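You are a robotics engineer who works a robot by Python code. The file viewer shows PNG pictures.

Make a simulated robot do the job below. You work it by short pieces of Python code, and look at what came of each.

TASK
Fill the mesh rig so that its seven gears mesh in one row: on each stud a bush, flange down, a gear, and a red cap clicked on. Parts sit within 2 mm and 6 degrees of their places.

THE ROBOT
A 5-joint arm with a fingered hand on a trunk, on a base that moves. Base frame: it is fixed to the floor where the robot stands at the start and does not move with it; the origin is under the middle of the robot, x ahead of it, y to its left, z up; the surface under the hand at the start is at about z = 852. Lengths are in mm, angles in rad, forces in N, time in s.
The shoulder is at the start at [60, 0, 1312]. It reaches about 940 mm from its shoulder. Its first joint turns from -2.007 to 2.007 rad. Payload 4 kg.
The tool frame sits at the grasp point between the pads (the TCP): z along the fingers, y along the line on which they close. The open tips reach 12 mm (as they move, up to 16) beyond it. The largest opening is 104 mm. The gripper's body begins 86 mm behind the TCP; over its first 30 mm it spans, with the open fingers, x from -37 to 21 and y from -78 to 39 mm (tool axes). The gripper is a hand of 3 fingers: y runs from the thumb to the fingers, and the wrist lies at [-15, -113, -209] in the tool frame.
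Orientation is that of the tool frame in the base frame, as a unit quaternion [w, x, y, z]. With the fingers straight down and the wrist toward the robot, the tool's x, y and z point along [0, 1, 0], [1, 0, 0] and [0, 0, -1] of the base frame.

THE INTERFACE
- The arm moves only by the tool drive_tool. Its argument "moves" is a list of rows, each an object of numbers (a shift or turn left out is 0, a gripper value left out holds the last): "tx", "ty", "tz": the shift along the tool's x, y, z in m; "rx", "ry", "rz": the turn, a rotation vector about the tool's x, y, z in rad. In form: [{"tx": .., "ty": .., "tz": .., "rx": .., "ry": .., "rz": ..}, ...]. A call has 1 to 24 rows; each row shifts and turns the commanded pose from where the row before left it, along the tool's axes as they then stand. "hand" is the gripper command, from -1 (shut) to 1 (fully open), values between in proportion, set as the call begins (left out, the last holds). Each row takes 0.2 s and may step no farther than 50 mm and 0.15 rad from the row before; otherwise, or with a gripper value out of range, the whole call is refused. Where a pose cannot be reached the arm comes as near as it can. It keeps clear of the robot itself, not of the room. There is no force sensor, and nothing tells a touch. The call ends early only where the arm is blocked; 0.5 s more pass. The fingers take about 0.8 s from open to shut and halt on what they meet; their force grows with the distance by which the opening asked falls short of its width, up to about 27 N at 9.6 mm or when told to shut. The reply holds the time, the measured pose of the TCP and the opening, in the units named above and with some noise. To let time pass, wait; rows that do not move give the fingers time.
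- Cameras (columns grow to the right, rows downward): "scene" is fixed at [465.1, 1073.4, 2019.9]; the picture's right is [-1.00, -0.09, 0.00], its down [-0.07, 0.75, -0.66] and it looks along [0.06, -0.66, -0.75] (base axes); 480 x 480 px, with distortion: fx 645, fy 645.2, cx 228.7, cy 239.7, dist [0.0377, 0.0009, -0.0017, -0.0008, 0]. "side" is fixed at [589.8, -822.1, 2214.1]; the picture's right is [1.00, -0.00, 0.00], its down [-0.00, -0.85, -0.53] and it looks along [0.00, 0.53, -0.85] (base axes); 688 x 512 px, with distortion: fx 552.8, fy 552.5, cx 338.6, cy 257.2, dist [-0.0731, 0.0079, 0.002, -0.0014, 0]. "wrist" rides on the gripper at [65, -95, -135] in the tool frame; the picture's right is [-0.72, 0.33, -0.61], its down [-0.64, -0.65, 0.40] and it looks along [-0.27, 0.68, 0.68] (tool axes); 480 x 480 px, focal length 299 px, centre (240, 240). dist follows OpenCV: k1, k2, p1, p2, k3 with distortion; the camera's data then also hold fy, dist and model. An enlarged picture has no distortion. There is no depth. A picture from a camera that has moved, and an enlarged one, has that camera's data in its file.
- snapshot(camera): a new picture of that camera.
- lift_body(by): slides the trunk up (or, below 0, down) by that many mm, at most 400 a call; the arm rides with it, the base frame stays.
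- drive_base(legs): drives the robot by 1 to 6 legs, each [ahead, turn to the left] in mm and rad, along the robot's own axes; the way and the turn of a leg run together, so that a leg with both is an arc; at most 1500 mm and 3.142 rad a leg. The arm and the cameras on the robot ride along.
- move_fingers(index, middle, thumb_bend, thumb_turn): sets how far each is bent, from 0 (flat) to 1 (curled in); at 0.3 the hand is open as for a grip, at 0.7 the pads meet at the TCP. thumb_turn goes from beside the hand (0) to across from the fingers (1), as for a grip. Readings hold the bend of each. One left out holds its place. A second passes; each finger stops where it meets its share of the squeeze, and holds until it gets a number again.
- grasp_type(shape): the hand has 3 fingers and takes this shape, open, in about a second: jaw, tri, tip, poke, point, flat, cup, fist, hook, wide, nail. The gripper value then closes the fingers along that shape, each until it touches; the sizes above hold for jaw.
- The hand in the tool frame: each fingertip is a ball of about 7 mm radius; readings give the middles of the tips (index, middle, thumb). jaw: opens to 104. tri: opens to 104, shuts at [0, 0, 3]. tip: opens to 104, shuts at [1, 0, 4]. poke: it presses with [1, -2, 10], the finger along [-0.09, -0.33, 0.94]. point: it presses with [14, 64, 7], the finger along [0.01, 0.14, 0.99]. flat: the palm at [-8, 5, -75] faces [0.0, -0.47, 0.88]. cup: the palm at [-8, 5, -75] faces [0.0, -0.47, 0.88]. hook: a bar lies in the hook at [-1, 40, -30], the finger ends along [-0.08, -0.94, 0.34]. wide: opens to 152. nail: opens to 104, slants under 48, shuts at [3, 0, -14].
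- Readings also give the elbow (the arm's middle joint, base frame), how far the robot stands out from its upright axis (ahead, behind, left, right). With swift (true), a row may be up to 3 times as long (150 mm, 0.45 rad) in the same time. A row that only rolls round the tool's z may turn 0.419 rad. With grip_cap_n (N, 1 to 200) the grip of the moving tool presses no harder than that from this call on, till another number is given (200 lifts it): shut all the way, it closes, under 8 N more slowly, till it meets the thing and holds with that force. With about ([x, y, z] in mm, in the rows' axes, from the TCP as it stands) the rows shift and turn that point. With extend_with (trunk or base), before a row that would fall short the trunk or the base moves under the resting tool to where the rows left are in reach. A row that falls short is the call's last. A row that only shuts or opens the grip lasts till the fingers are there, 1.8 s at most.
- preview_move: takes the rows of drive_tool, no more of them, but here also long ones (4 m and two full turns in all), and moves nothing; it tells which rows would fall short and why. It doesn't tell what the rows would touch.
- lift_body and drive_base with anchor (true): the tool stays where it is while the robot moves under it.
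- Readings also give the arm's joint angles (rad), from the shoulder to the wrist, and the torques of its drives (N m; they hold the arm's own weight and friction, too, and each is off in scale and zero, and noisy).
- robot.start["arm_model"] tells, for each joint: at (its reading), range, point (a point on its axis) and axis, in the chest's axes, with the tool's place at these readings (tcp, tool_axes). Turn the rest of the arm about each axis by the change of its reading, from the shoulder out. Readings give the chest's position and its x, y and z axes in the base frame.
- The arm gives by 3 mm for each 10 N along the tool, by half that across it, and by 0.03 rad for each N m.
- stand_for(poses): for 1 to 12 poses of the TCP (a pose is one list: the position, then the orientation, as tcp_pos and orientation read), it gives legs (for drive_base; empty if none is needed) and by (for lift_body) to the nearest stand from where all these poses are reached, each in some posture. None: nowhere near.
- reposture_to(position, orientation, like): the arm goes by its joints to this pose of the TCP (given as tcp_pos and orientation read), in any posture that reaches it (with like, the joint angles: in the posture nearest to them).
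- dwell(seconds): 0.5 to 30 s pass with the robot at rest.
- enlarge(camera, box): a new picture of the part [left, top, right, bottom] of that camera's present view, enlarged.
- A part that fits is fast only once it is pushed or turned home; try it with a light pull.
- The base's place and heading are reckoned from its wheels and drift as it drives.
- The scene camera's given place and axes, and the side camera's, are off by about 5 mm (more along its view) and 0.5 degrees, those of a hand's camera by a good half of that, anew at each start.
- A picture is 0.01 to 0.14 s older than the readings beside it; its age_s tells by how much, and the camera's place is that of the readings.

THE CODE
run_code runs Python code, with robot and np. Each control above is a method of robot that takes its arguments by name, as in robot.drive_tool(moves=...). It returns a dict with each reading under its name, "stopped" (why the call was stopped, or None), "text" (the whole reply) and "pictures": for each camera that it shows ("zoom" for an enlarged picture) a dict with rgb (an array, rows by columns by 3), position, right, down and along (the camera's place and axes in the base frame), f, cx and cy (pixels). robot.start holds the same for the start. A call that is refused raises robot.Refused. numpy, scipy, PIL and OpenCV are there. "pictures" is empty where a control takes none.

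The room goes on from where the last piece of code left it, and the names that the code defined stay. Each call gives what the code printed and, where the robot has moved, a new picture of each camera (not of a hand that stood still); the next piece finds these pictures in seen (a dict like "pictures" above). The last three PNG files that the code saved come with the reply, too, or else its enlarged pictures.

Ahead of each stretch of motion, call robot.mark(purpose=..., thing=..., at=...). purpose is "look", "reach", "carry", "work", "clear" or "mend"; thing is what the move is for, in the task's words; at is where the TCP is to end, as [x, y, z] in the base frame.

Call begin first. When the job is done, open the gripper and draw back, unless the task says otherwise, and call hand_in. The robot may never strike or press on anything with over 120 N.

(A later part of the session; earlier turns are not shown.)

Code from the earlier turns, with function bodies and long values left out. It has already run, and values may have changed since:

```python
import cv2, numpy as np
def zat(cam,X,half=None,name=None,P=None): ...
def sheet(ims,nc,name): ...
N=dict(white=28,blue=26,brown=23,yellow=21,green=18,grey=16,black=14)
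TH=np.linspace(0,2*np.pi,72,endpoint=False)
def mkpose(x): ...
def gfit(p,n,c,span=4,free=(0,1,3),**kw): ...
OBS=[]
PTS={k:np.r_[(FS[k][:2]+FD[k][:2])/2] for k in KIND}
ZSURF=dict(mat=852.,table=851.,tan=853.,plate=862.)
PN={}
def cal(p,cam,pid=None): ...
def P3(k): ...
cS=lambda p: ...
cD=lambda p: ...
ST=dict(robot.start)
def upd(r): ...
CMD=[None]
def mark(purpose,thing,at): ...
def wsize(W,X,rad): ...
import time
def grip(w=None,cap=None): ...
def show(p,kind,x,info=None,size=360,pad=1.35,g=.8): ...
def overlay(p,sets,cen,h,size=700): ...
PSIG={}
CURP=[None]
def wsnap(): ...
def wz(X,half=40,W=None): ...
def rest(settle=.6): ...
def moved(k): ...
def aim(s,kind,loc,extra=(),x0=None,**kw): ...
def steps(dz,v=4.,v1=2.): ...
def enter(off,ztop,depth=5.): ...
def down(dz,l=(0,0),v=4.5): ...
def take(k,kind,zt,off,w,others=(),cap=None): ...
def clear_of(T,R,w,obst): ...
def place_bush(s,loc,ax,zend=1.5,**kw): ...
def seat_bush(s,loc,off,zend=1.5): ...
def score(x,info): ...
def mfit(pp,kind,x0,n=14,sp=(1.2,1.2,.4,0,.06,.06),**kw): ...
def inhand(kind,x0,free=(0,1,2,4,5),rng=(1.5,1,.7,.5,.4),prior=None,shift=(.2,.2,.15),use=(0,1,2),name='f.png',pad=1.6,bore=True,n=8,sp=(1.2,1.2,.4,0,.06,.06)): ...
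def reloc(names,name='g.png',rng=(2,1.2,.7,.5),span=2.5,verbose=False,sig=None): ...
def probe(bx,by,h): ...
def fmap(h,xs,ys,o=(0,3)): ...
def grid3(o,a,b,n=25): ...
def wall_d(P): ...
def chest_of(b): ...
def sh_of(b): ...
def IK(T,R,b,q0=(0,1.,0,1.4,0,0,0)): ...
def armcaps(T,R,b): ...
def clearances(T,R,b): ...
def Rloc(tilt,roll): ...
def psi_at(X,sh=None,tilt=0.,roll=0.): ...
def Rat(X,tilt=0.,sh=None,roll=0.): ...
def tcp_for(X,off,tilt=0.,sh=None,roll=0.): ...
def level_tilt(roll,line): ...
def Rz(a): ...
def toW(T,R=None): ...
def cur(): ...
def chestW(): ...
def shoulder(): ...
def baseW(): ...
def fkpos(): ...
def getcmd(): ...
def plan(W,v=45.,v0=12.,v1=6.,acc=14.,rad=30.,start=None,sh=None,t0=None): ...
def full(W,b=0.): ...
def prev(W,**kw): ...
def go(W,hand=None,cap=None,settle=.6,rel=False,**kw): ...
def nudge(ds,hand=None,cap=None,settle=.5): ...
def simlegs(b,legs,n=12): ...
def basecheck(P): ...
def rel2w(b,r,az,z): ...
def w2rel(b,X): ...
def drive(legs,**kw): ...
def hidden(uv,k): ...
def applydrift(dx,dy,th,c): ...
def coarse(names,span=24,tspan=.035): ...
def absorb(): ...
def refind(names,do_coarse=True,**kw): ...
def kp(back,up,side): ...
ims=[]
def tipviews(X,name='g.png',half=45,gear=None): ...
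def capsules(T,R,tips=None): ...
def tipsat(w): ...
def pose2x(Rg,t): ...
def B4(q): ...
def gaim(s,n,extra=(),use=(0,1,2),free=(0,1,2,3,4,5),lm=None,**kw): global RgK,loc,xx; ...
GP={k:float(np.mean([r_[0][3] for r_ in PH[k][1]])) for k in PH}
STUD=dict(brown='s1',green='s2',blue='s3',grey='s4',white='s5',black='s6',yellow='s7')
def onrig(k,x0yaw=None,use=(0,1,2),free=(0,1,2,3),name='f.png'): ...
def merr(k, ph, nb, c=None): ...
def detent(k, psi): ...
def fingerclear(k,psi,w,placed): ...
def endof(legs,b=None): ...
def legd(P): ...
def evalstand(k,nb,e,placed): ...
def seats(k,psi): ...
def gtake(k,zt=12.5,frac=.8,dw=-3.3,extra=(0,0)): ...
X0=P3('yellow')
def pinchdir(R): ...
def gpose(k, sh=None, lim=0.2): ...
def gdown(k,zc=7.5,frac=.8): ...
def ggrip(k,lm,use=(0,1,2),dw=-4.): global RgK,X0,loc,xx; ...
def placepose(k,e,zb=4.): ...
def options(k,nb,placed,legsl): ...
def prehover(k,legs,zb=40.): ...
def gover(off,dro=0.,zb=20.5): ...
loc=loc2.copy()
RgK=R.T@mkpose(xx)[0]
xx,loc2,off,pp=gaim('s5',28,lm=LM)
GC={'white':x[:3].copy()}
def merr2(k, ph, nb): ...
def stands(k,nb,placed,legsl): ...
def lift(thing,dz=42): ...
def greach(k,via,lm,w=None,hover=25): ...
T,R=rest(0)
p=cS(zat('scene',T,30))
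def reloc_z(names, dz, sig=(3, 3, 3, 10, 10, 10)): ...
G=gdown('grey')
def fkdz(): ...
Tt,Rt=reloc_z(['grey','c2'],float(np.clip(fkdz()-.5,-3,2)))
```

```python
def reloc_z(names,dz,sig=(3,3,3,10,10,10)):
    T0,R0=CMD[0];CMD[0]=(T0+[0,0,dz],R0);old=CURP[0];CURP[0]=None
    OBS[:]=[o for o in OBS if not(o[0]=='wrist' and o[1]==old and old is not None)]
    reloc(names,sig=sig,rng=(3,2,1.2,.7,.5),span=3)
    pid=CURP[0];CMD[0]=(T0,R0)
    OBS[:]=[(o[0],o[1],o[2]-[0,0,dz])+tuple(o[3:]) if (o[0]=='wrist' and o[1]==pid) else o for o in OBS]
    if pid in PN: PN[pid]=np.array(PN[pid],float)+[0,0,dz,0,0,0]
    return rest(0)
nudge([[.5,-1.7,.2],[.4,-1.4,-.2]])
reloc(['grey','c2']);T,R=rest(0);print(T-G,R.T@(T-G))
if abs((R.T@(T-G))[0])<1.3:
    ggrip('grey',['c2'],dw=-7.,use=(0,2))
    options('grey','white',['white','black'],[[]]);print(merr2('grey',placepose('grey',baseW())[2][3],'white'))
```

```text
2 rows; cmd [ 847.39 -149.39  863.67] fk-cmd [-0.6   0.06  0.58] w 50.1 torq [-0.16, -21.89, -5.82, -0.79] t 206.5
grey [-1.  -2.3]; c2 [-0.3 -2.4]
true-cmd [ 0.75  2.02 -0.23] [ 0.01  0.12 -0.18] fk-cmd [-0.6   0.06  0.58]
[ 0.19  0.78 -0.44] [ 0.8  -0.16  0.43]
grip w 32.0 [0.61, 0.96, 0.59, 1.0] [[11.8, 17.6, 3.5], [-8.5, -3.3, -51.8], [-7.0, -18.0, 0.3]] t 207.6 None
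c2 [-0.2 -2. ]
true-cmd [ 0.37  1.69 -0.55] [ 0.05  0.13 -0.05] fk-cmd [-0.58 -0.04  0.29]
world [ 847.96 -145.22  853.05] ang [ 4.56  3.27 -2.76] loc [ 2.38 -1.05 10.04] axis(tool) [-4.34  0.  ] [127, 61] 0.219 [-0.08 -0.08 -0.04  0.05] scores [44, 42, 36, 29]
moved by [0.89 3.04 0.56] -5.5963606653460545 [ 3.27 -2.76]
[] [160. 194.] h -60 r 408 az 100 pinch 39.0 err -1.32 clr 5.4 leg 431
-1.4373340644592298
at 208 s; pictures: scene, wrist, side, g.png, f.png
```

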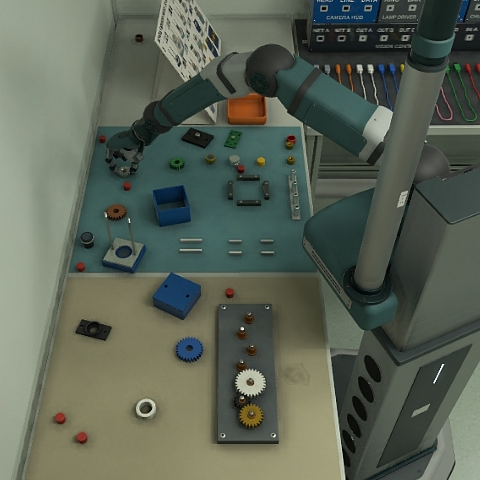

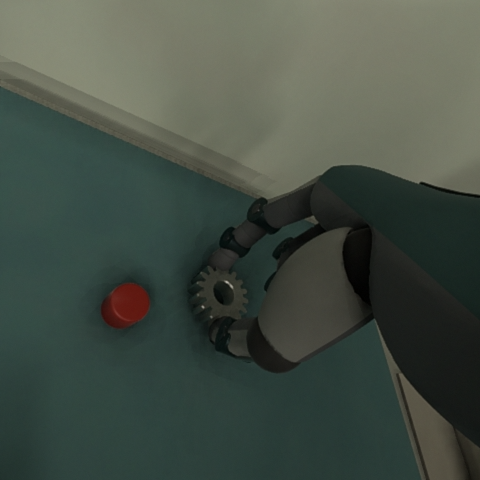

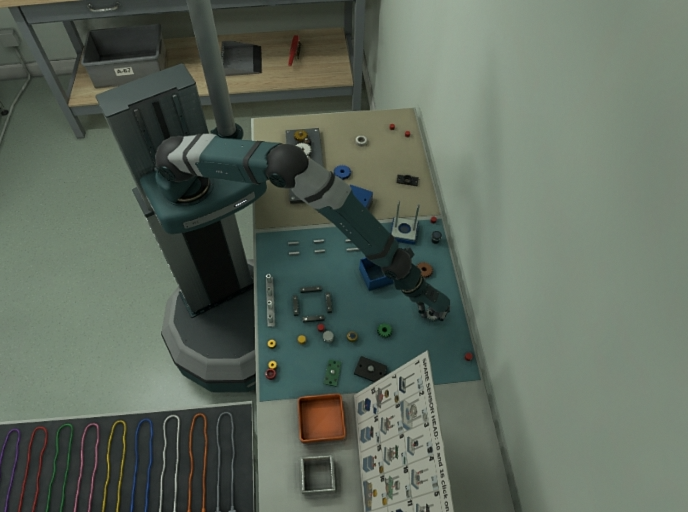

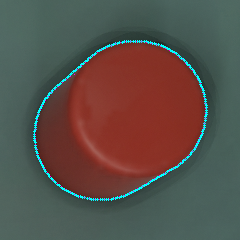

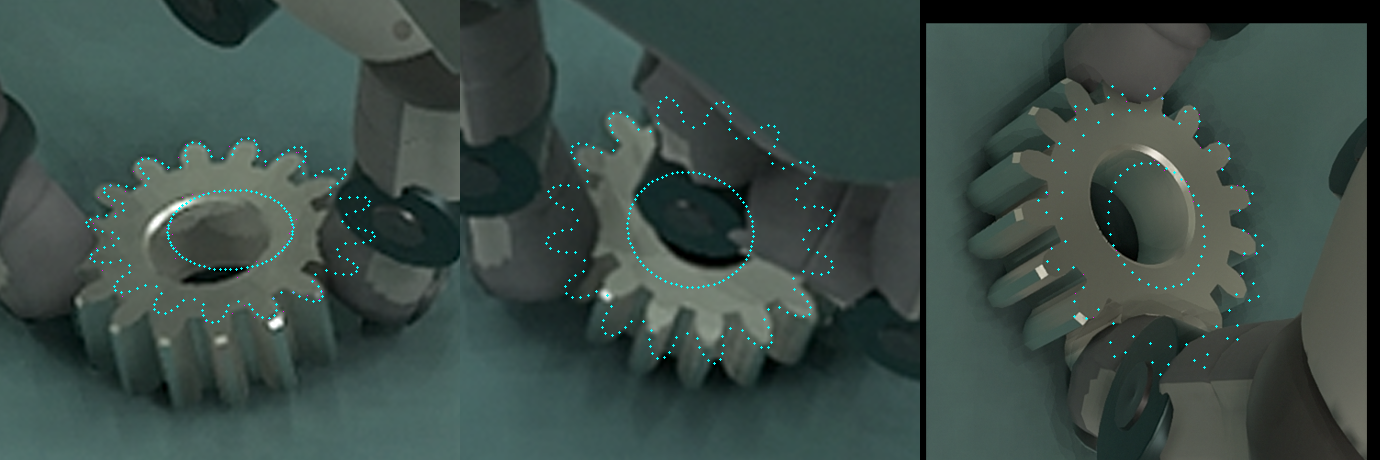

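```python
best=None
for ph in np.radians([0,7.5,15]):
    x_,l_,a_,p_=inhand(16,np.r_[X0+[2.5,3.5,0],GP['grey']+ph,0,0],free=(0,1,2,3,4,5),use=(0,1,2),sp=(1.2,1.2,.4,.04,.02,.02),name='f%d.png'%round(np.degrees(ph)),n=6)
    print(x_[:3]-X0,np.degrees(x_[3:]))
tipviews(X0+[2,3,10],half=36)
```

```text
world [ 849.02 -144.23  853.2 ] ang [16.17 -2.87  2.41] loc [ 3.71 -0.5   9.89] axis(tool) [3.38 2.15] [195, 65, 163] 0.189 [-0.19 -0.08 -0.03 -0.01 -0.03  0.09] scores [135, 134, 119, 118]
[1.95 4.02 0.71] [16.17 -2.87  2.41]
world [ 849.56 -144.94  852.38] ang [16.53 -2.85  2.08] loc [ 3.3   0.27 10.74] axis(tool) [3.23 1.86] [192, 85, 165] 0.228 [-0.09 -0.15  0.09 -0.02 -0.08  0.11] scores [119, 119, 118, 118]
[ 2.49  3.32 -0.11] [16.53 -2.85  2.08]
world [ 849.78 -145.06  852.27] ang [17.09 -2.98  1.62] loc [ 3.27  0.52 10.84] axis(tool) [3.16 1.38] [190, 60, 150] 0.197 [-0.09 -0.14  0.04 -0.   -0.08  0.08] scores [119, 118, 117, 117]
[ 2.71  3.19 -0.22] [17.09 -2.98  1.62]
at 208 s; pictures: f7.png, f15.png, g.png
```

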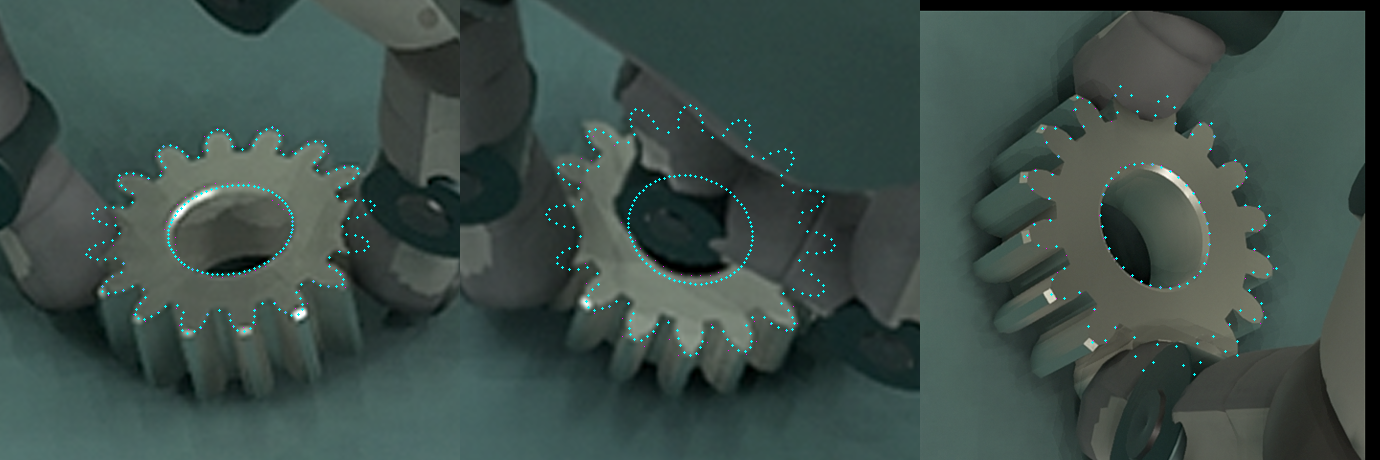

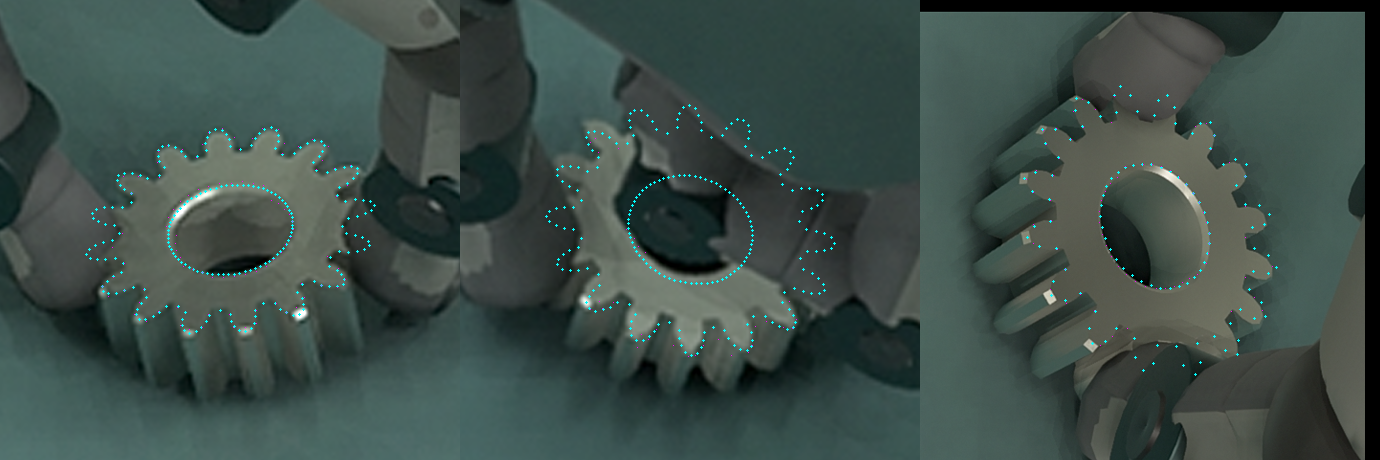

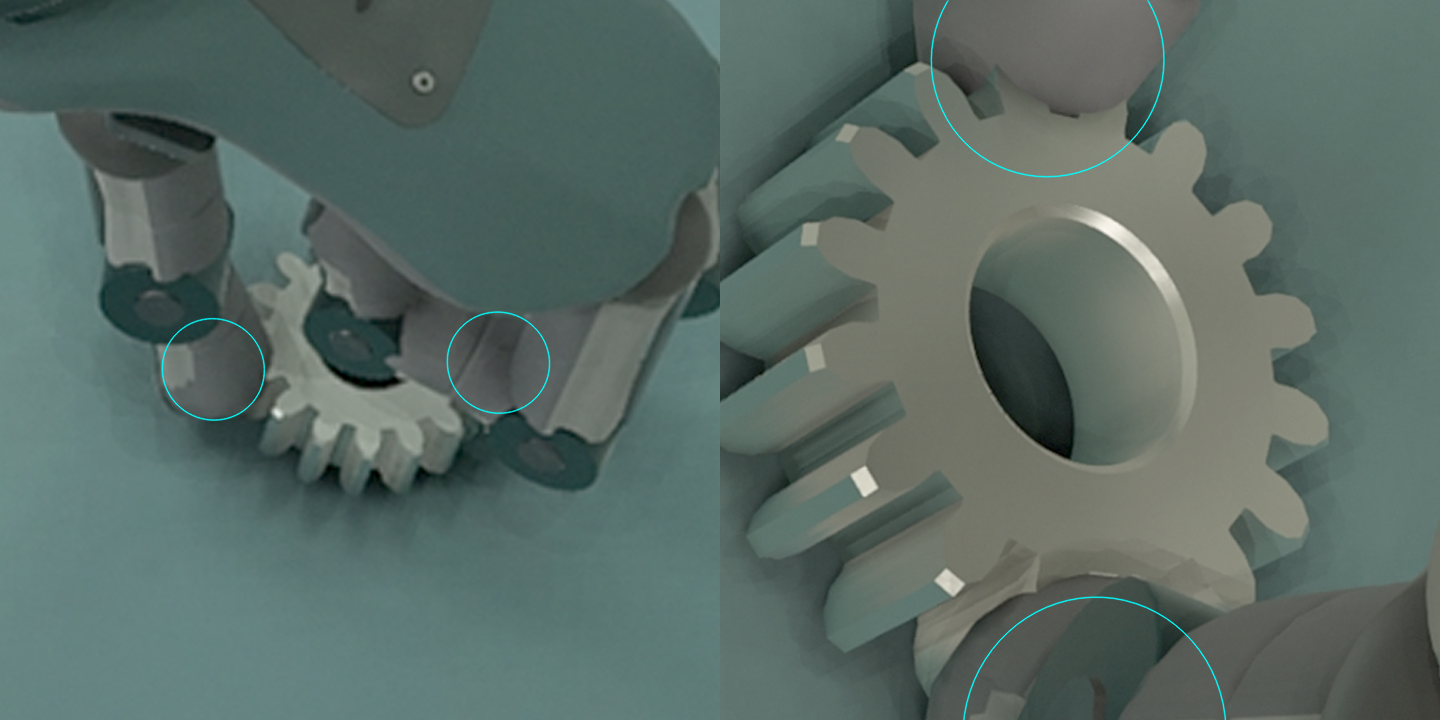

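```python
T,R=rest(0)
mark('mend','grey gear',T+[0,0,28])
grip(48)
go([CMD[0][0]+[0,0,28]],v0=8,v1=8,settle=0.)
upd(robot.grasp_type(shape='jaw'));print(ST['fingertips'],ST['width'])
def findgear(k,c,span=4):
    X=np.r_[c[:2],ZSURF['mat'] if c[1]<180 else ZSURF['tan']];Xc=X+[0,0,12];h=N[k]+8
    ps=[cS(zat('scene',Xc,max(20,h*.55))),cD(zat('side',Xc,max(20,h*.45)))]
    T,R=rest(0);caps=capsules(T,R)
    o=[gfit(p,N[k],X,span,caps=caps) for p in ps]
    sheet([show(p,N[k],r_[0],r_[1]) for p,r_ in zip(ps,o)],2,'a.png')
    print([np.r_[r_[0][:3],np.degrees(r_[0][3])] for r_ in o]);return ps,o
print(ZSURF)
ps,o=findgear('grey',X0+[2,3,0],6)
```

```text
grip w 48.1 [0.52, 0.93, 0.5, 1.0] [[1.2, 31.5, 4.0], [-8.7, -3.4, -48.1], [0.6, -32.3, 2.6]] t 208.9 None
3 rows; cmd [ 847.39 -149.39  891.67] read-cmd [0.08 0.14 0.73] fk-cmd [ 0.06 -0.26 -0.51] w 48.5 t 210.0
[[5.4, 58.2, 2.8], [-10.9, 51.8, 4.5], [-0.1, -59.3, 2.1]] 94.3
{'mat': np.float64(852.5147341289623), 'table': np.float64(850.0070680671565), 'tan': np.float64(852.2968064765975), 'plate': np.float64(868.7683169345332)}
[array([ 849.14, -145.64,  852.51,    9.13]), array([ 849.23, -145.73,  852.51,    9.09])]
at 211 s; pictures: scene, wrist, side, a.png
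```

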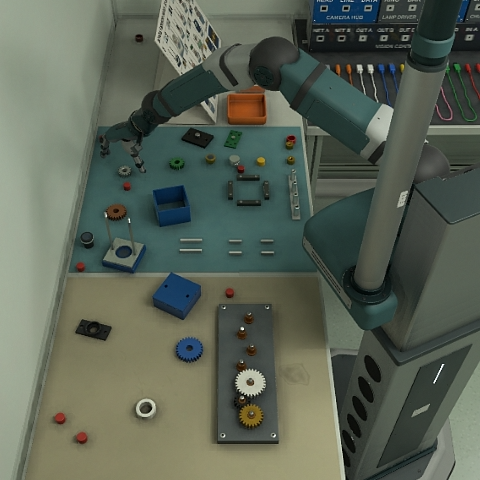

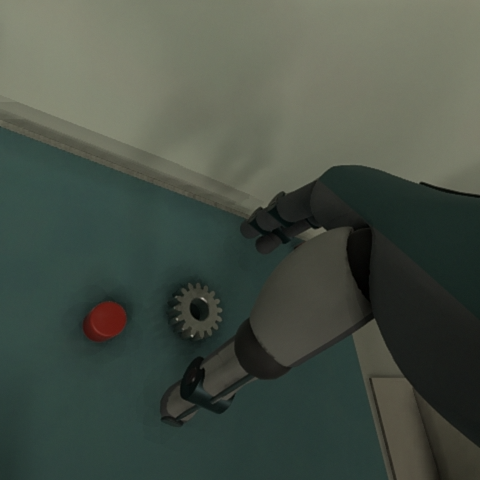

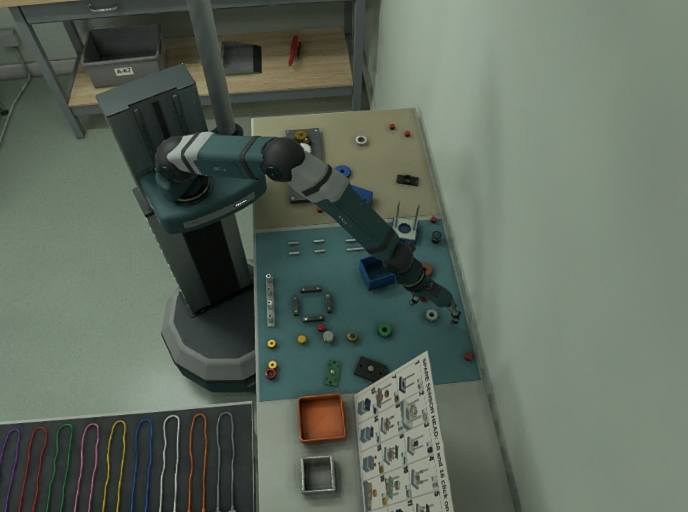

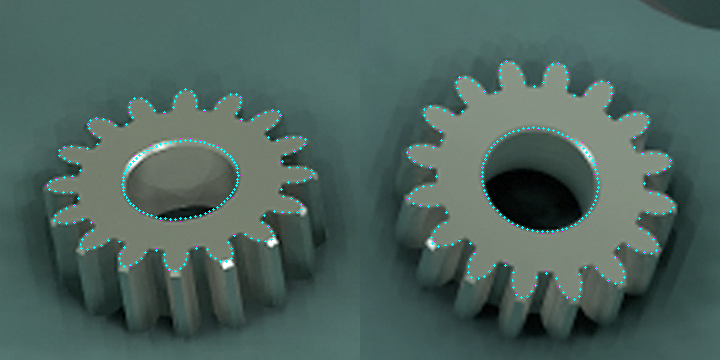

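```python
PTS['grey']=np.array([849.18,-145.68]);GP['grey']=np.radians(9.1)
JOFF=np.array([-2.2,.6,11.6])
def wgear(k,span=4):
    T,R=rest(0);W_=wsnap();X=P3(k);p=cal(wz(X+[0,0,12],wsize(cal(W_,'wrist',CURP[0]),X+[0,0,12],N[k]+6),W_),'wrist',CURP[0])
    x,info=gfit(p,N[k],X,span,caps=capsules(T,R));show(p,N[k],x,info).save('a.png');print('wrist sees',k,x[:3]-X,np.degrees(x[3]-GP[k]));return x
reloc(['c2']);x=wgear('grey')
def jdown(X,w=None,off=JOFF):
    T,R=rest(0);G=X-R@off;d=G-T;print('move',d)
    l=np.r_[d[:2],0];dz=d[2]
    nudge([.45*l+[0,0,.14*dz],.45*l+[0,0,.24*dz],.1*l+[0,0,.28*dz],[0,0,.22*dz],[0,0,.12*dz]],hand=w)
    return G
mark('mend','grey gear',P3('grey')+[0,0,11.6])
G=jdown(P3('grey'),48)
reloc(['c2']);x=wgear('grey');T,R=rest(0);print('gear in tool',R.T@(x[:3]-T),R.T@(P3('grey')-T),ST['fingertips'])
```

```text
c2 [-1.  -1.7]
true-cmd [ 0.95  1.44 -0.23] [-0.02  0.15 -0.05] fk-cmd [-0.35 -0.14 -0.91]
wrist sees grey [-0.71 -0.11  0.  ] -0.4738365879785007
move [  1.     4.66 -27.33]
5 rows; cmd [ 848.39 -144.73  864.34] fk-cmd [-0.02  0.29 -0.3 ] w 47.4 torq [-0.82, -21.41, -5.29, -0.67] t 216.3
c2 [-1.  -1.7]
true-cmd [ 1.    1.52 -0.29] [-0.01  0.14 -0.06] fk-cmd [-0.02  0.29 -0.3 ]
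wrist sees grey [-0.61 -0.16  0.  ] -0.400370292610896
gear in tool [-2.7   0.08 11.51] [-2.3   0.57 11.52] [[5.8, 28.5, 4.3], [-10.5, 32.4, 4.1], [-0.1, -30.5, 2.9]]
at 216 s; pictures: scene, wrist, side, g.png, a.png
```

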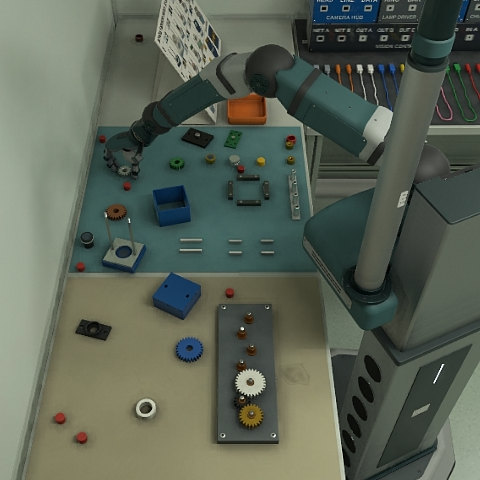

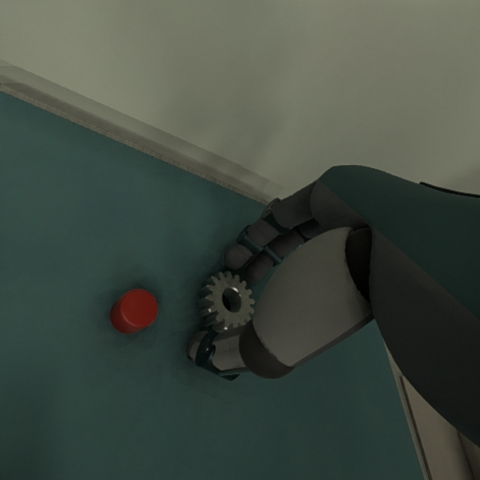

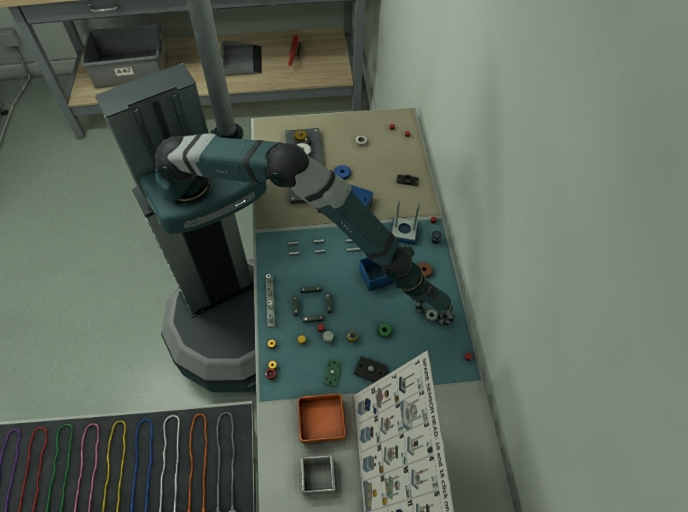

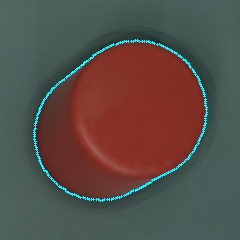

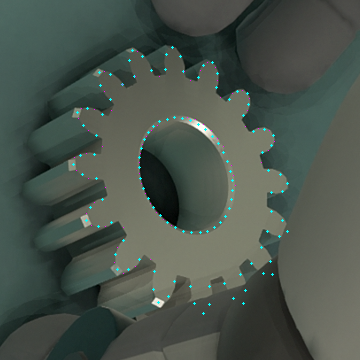

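```python
def ggrip(k,lm,w,use=(0,1,2),mv=True):
    global xx,loc,RgK,X0
    X0=P3(k)
    if mv: moved(k)
    grip(w);time.sleep(.3)
    reloc(lm)
    xx,loc,ax,pp=inhand(N[k],np.r_[X0,GP[k],0,0],free=(0,1,2,3,4,5),use=use,sp=(1.2,1.2,.4,.09,.02,.02),n=12)
    T,R=rest(0);RgK=R.T@mkpose(xx)[0];print('moved by',xx[:3]-X0,np.degrees(xx[3]-GP[k]),np.degrees(xx[4:]))
def jawclear(k,R,w,placed):
    s=P3(STUD[k]);out=99;h=w/2+7.5
    for t,r in (([6,h,0],7.2),([-11,h,0],7.2),([0,-h,0],8.3)):
        c=(s+R@(np.array(t)-np.r_[loc[:2],0]))[:2]
        for g in STUD:
            if g==k: continue
            out=min(out,np.hypot(*(c-P3(STUD[g])[:2]))-r-(N[g]+1.6 if g in placed else 7.5))
    return out
def options(k,nb,placed,legsl):
    for legs in legsl:
        e,P=endof(legs) if legs else (baseW(),np.array([baseW()[:3]]));T,R,x=placepose(k,e);r_,az=w2rel(e,T)
        print(legs,e[:2].round(),'h',round(np.degrees(e[2])),'r',round(r_),'az',round(np.degrees(az)),'pinch',round(np.degrees(pinchdir(R)),1),'err',round(merr2(k,x[3],nb),2),'clr',round(jawclear(k,R,2*N[k]+6,placed),1),basecheck(P))
ggrip('grey',['c2'],20.5,use=(0,2),mv=False)
options('grey','white',['white','black'],[[]]+[[[t,0]] for t in (30,15,-15,-30,-60,-90,-120)])
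```

```text
grip w 25.6 [0.63, 0.6, 0.59, 1.0] [[7.0, 15.9, 3.4], [-11.6, 20.6, 4.1], [0.3, -21.2, 3.1]] t 217.6 None
c2 [-0.8 -1.6]
true-cmd [ 0.85  1.42 -0.3 ] [-0.    0.13 -0.05] fk-cmd [ 0.45  0.11 -0.23]
world [ 847.97 -149.06  851.61] ang [18.08 -1.68 -1.38] loc [-5.72  0.93 12.47] axis(tool) [ 0.74 -0.75] [129, 85] 0.121 [-0.02 -0.01 -0.    0.01] scores [91, 91, 44, 40]
moved by [-1.21 -3.38 -0.95] 8.98206981098388 [-1.68 -1.38]
[] [160. 194.] h -60 r 406 az 102 pinch 40.2 err 2.63 clr -1.7 [131.  59. 584.]
[[30, 0]] [175. 168.] h -60 r 413 az 106 pinch 44.3 err -2.5 clr -3.7 [132.  47. 556.]
[[15, 0]] [168. 181.] h -60 r 409 az 104 pinch 42.2 err -3.07 clr -2.7 [132.  53. 570.]
[[-15, 0]] [153. 206.] h -60 r 404 az 100 pinch 38.1 err 2.05 clr -0.7 [122.  60. 585.]
[[-30, 0]] [145. 219.] h -60 r 402 az 97 pinch 36.0 err 1.46 clr 0.3 [114.  60. 586.]
[[-60, 0]] [130. 245.] h -60 r 399 az 93 pinch 31.7 err 0.26 clr 2.4 [ 99.  62. 588.]
[[-90, 0]] [115. 271.] h -60 r 399 az 89 pinch 27.4 err -0.94 clr 4.5 [ 86.  63. 591.]
[[-120, 0]] [100. 297.] h -60 r 401 az 85 pinch 23.1 err -2.13 clr 6.5 [ 75.  64. 593.]
at 218 s; pictures: scene, wrist, side, g.png, f.png
```

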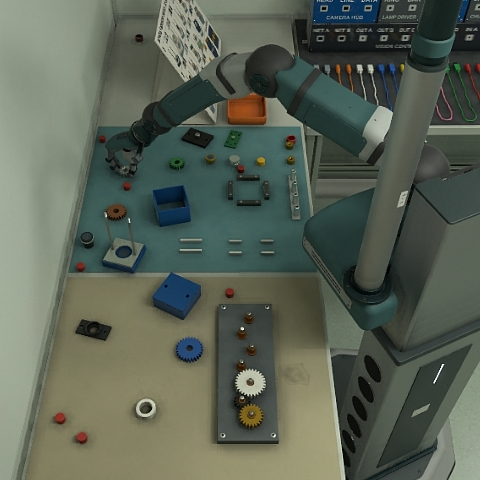

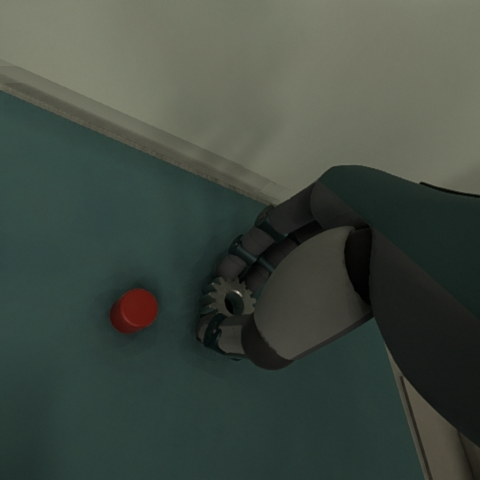

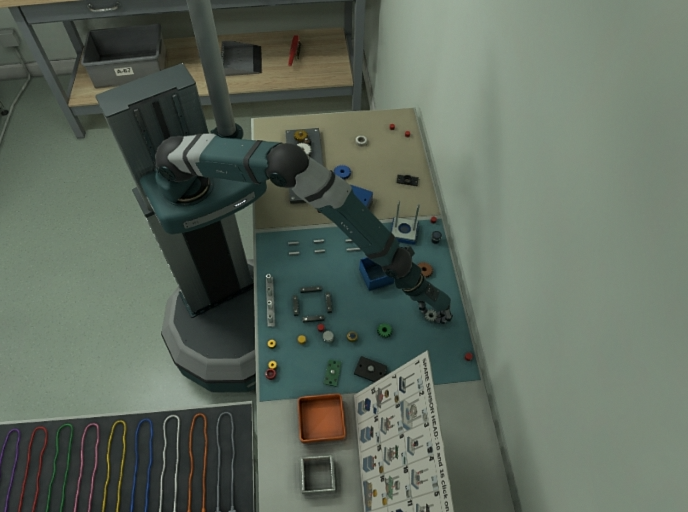

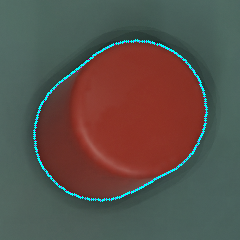

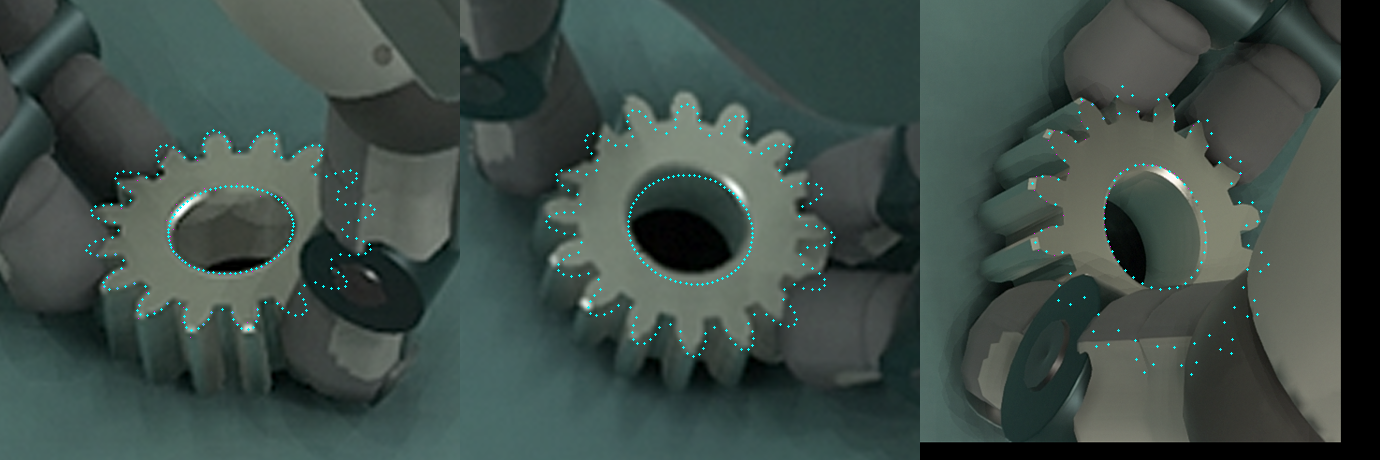

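```python
xx,loc,ax,pp=inhand(16,xx+[0,.8,.8,0,0,0],free=(0,1,2,3,4,5),use=(0,1,2),sp=(.8,.8,.4,.03,.02,.02))
T,R=rest(0);RgK=R.T@mkpose(xx)[0]
options('grey','white',['white','black'],[[[t,0]] for t in (-55,-65,-75)])
Hp,Tg=prehover('grey',[[-66,0]])
W=[T+[0,0,45],np.r_[775,-90,936],np.r_[645,70,938],np.r_[Hp[:2]+[22,-60],928],Hp]
prev(W);print(Hp)
mark('carry','grey gear',Tg)
go(W,v0=8,rad=60)
refind(['s3','s2','s1','s4','blue','c5','c6','c7'])
xx,loc2,ax,pp=inhand(16,pose2x(rest(0)[1]@RgK,rest(0)[0]+rest(0)[1]@loc),free=(0,1,2,3,4,5),sp=(1,1,.6,.05,.03,.03),n=12)
print(ST['fingertips'])
```

```text
world [ 847.44 -147.93  852.35] ang [17.8 -0.3 -1.1] loc [-4.91  0.   11.71] axis(tool) [-0.4   0.08] [135, 199, 86] 0.175 [-0.03  0.09  0.04 -0.04  0.05  0.04] scores [156, 156, 156, 156]
[[-55, 0]] [132. 241.] h -60 r 400 az 94 pinch 32.3 err 0.35 clr 3.3 [102.  61. 588.]
[[-65, 0]] [127. 250.] h -60 r 400 az 92 pinch 30.9 err -0.05 clr 4.0 [ 97.  62. 589.]
[[-75, 0]] [122. 258.] h -60 r 400 az 91 pinch 29.4 err -0.45 clr 4.7 [ 93.  62. 589.]
18 rows: every row is in reach
[527.89 355.86 920.48]
18 rows; cmd [527.89 355.86 920.48] read-cmd [-0.61 -0.13 -1.38] fk-cmd [-1.67 -0.51 -2.16] w 27.1 t 221.7
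coarse [ 3.92 -5.    0.    0.01] 7
s3 [0.5 0.5]; s2 [0.8 0.1]; s1 [ 0.7 -0.3]; s4 [0.7 0.9]; blue [ 2.7 -1.9] BAD; c6 [2.1 1.6]; c7 [1.9 1.8]
true-cmd [ 0.23 -0.42 -1.69] [-0.09  0.01  0.03] fk-cmd [-1.67 -0.53 -2.16]
drift [-7.91 -1.5 ] -0.56 base [ 156.97  189.69   -1.03 1172.6 ]
s3 [0.8 0.1]; s2 [ 1.  -0.3]; s1 [ 0.9 -0.8]; s4 [0.9 0.5]; blue [-1.5  0.3] BAD; c6 [2.4 1. ]; c7 [2.2 1.3]
true-cmd [-0.09 -0.   -1.46] [-0.05  0.04  0.01] fk-cmd [-1.67 -0.52 -2.16]
world [525.81 350.96 906.81] ang [73.7   0.24  0.7 ] loc [-5.21 -0.23 12.24] axis(tool) [-0.89  1.72] [181, 206, 86] 0.159 [ 0.07  0.05 -0.02  0.08  0.06 -0.04] scores [190, 190, 190, 190]
[[6.1, 17.3, 3.4], [-11.6, 20.6, 4.1], [0.6, -22.2, 1.2]]
at 222 s; pictures: scene, wrist, side, g.png, f.png
```

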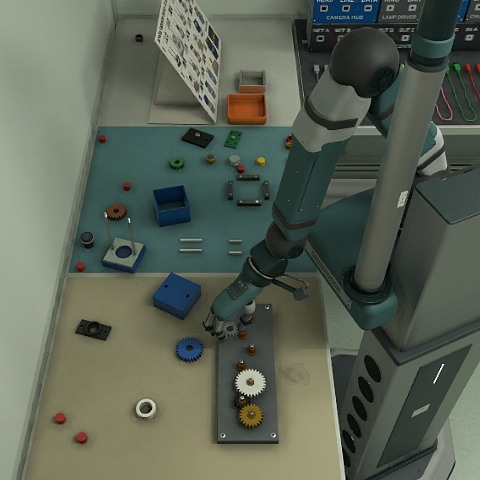

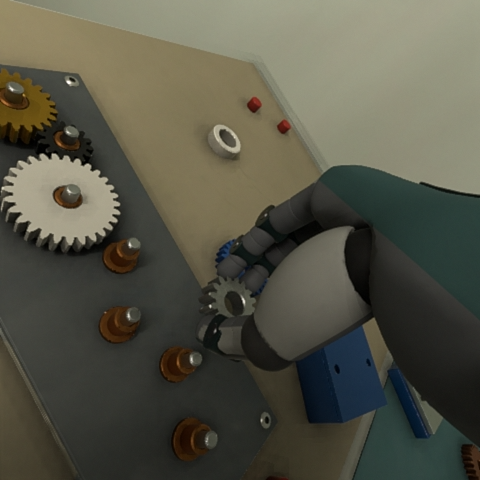

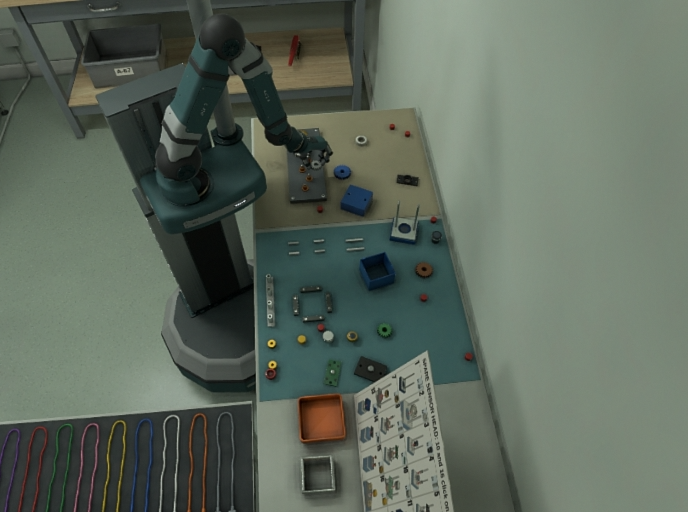

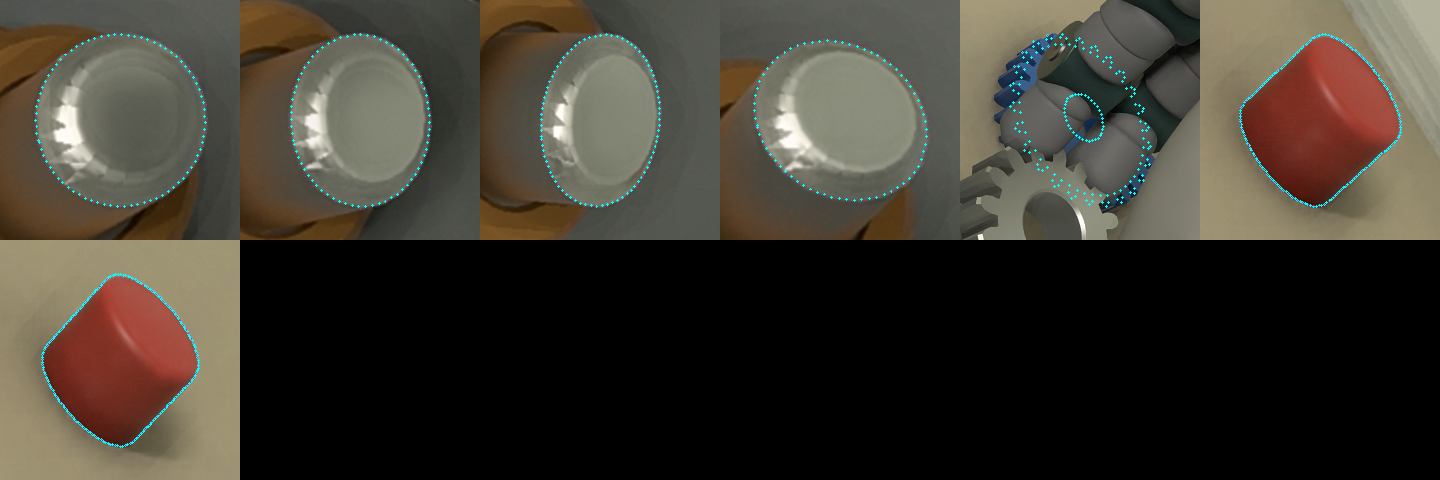

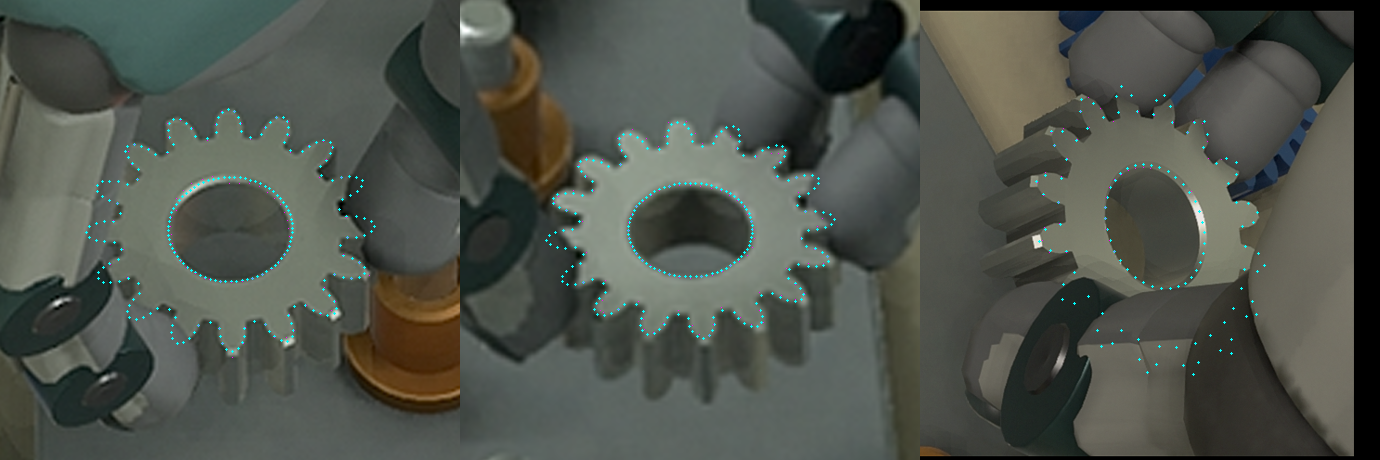

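```python
def upd_hold():
    global loc,RgK
    loc=loc2.copy();T,R=rest(0);RgK=R.T@mkpose(xx)[0]
upd_hold()
x=onrig('white',use=(0,2),name='a.png');GP['white']=x[3];GC['white']=x[:3].copy()
def phase_run(k,nb,lo,hi):
    ts=np.arange(lo,hi+1,2.);er=[]
    for t in ts:
        e,P=endof([[t,0]]) if abs(t)>0 else (baseW(),0);er.append(merr2(k,placepose(k,e)[2][3],nb))
    i=int(np.argmin(np.abs(er)));return float(ts[i]),er[i]
t,er=phase_run('grey','white',-100,-30);print(t,er)
options('grey','white',['white','black'],[[[t,0]]])
drive([[t,0]])
LM=['s3','s2','s1','c6','c7']
refind(LM)
xx,loc2,off,pp=gaim('s4',16,lm=LM);upd_hold()
options('grey','white',['white','black'],[[]])
```

```text
world [476.67 448.69 872.65] ang [59.54  0.    0.  ] loc [104.02   7.71  45.97] axis(tool) [-0.32  1.25] [334, 305] 0.136 [-0.1   0.08  0.03  0.03] scores [288, 288, 288, 288]
white on s5 [-0.42  0.82  3.85] [59.54  0.    0.  ]
-72.0 -0.008920414838633957
[[-72.0, 0]] [120. 252.] h -59 r 405 az 91 pinch 30.2 err -0.01 clr 4.3 [ 99.  66. 584.]
stopped None t 223.1 base [ 120.38  252.66   -1.04 1173.5 ] wanted [120.17 251.58  -1.03] odo [121.7, 254.7, -1.028] cmd [484.22 417.47 918.72] cmd-rode [-2.8   0.13 -2.67] fk-cmd [ 1.09 -0.61  0.53]
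coarse [2.68 2.   0.   0.  ] 4
s3 [-0.  0.]; s2 [0. 0.]; c6 [-0.1  0.1]; c7 [-0.2 -0. ]
true-cmd [-0.04  0.02  0.17] [0.01 0.06 0.03] fk-cmd [ 1.09 -0.61  0.53]
drift [-6.16 -1.24] -0.59 base [ 122.26  252.85   -1.04 1173.5 ]
s3 [-0.1  0. ]; s2 [-0.  0.]; c6 [-0.1 -0.1]; c7 [-0.2 -0.1]
true-cmd [ 0.01 -0.01  0.07] [-0.    0.02 -0.01] fk-cmd [ 1.09 -0.61  0.53]
s3 [-0.1  0. ]; s2 [-0.  0.]; c6 [-0.1 -0.1]; c7 [-0.2 -0.1]
true-cmd [ 0.02 -0.01  0.06] [-0.    0.02 -0.01] fk-cmd [ 1.09 -0.61  0.53]
world [488.95 412.99 906.75] ang [73.35  0.21  0.35] loc [-5.2  -0.24 12.05] axis(tool) [-0.64  1.48] [165, 204, 82] 0.132 [-0.01  0.01 -0.04  0.04  0.02 -0.02] scores [193, 193, 193, 193]
OFF [-8.49  4.21 37.94] yaw/tilt [73.35  0.21  0.35] pred [-8.48  4.22 37.76] [73.51  0.3   0.69]
[] [122. 253.] h -59 r 403 az 91 pinch 30.1 err -0.06 clr 4.3 [ 97.  92. 646.]
at 223 s; pictures: scene, wrist, side, a.png, g.png, f.png
```

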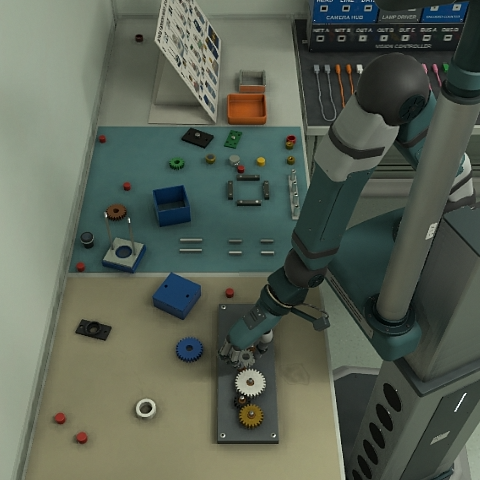

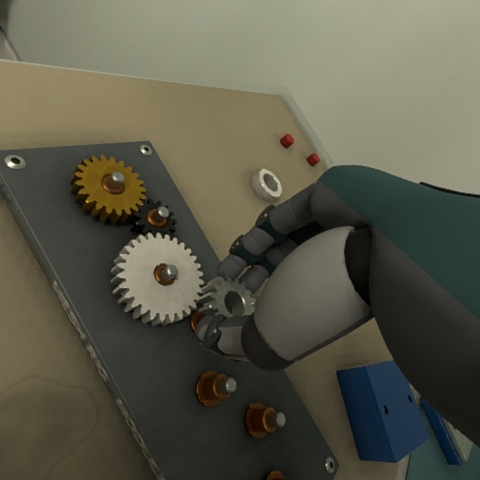

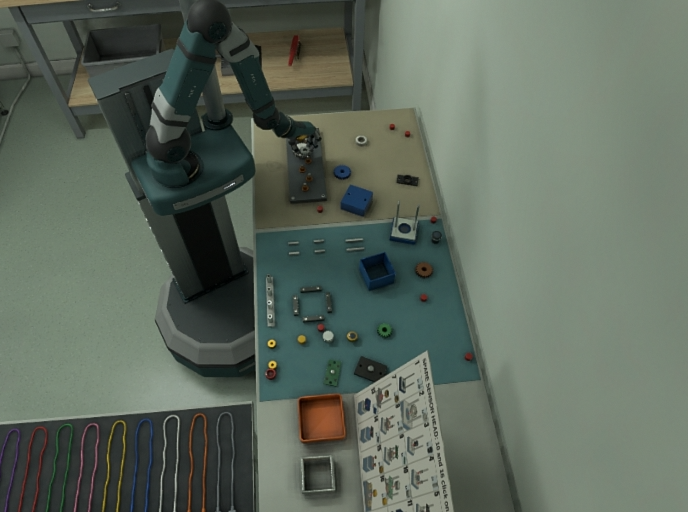

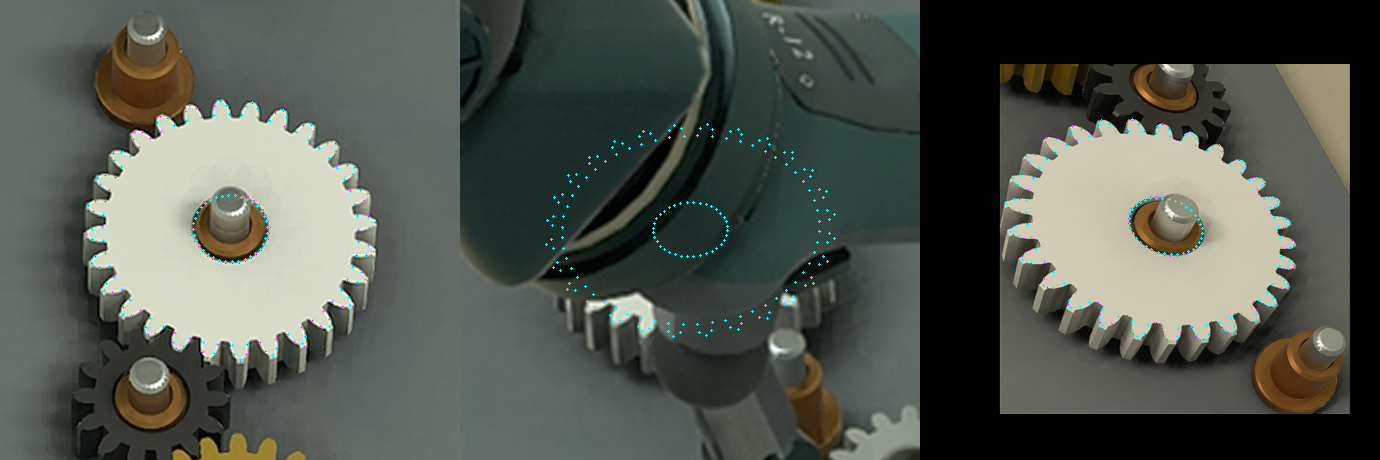

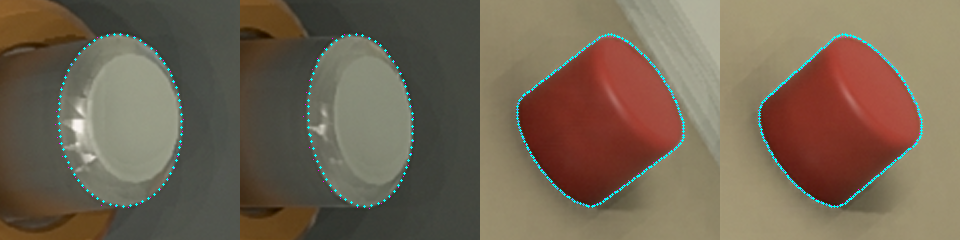

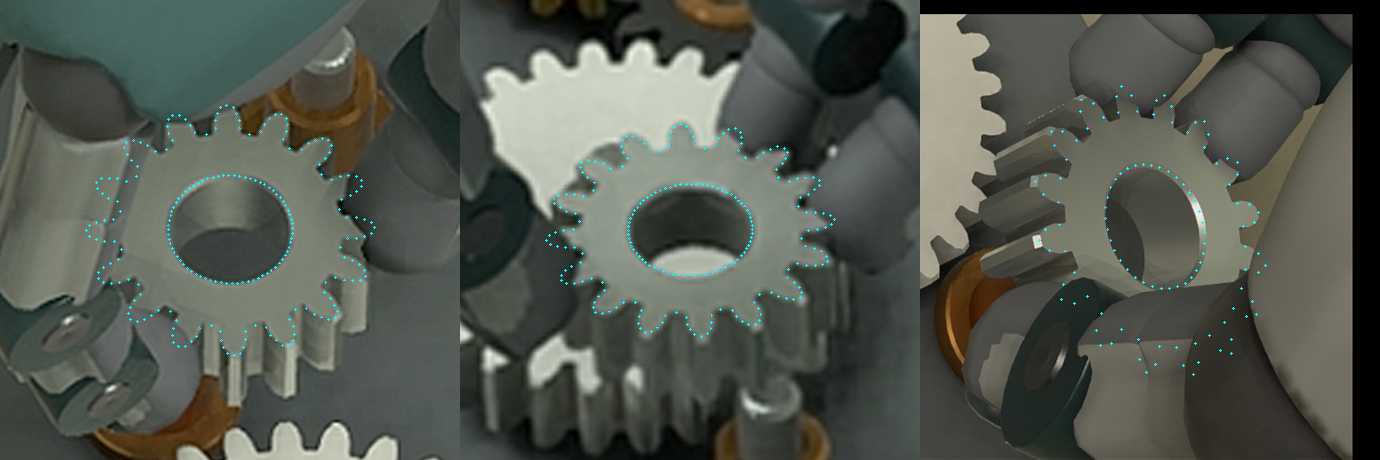

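```python
gover(off)
xx,loc2,off,pp=gaim('s4',16,lm=LM);upd_hold()
print('err',merr2('grey',xx[3],'white'))
```

```text
5 rows; cmd [494.67 413.28 901.27] fk-cmd [ 1.09 -0.4  -0.83] w 27.1 torq [-0.35, -13.26, -2.01, -0.92] t 224.4
s3 [ 0.7 -0.8]; s2 [ 0.9 -1. ]; c6 [2.9 0.4]; c7 [2.9 0.7]
true-cmd [-0.16  0.46 -0.75] [0.05 0.03 0.01] fk-cmd [ 1.09 -0.4  -0.83]
world [497.18 409.32 888.  ] ang [72.57  1.36  1.22] loc [-5.09 -0.15 12.55] axis(tool) [-2.12  1.51] [170, 207, 90] 0.143 [ 0.07  0.04  0.    0.06  0.04 -0.03] scores [188, 188, 188, 188]
OFF [-0.26  0.56 19.2 ] yaw/tilt [72.57  1.36  1.22] pred [-0.29  0.42 19.7 ] [72.42  0.1   0.45]
err -0.025826595734608895
at 224 s; pictures: scene, wrist, side, g.png, f.png
```

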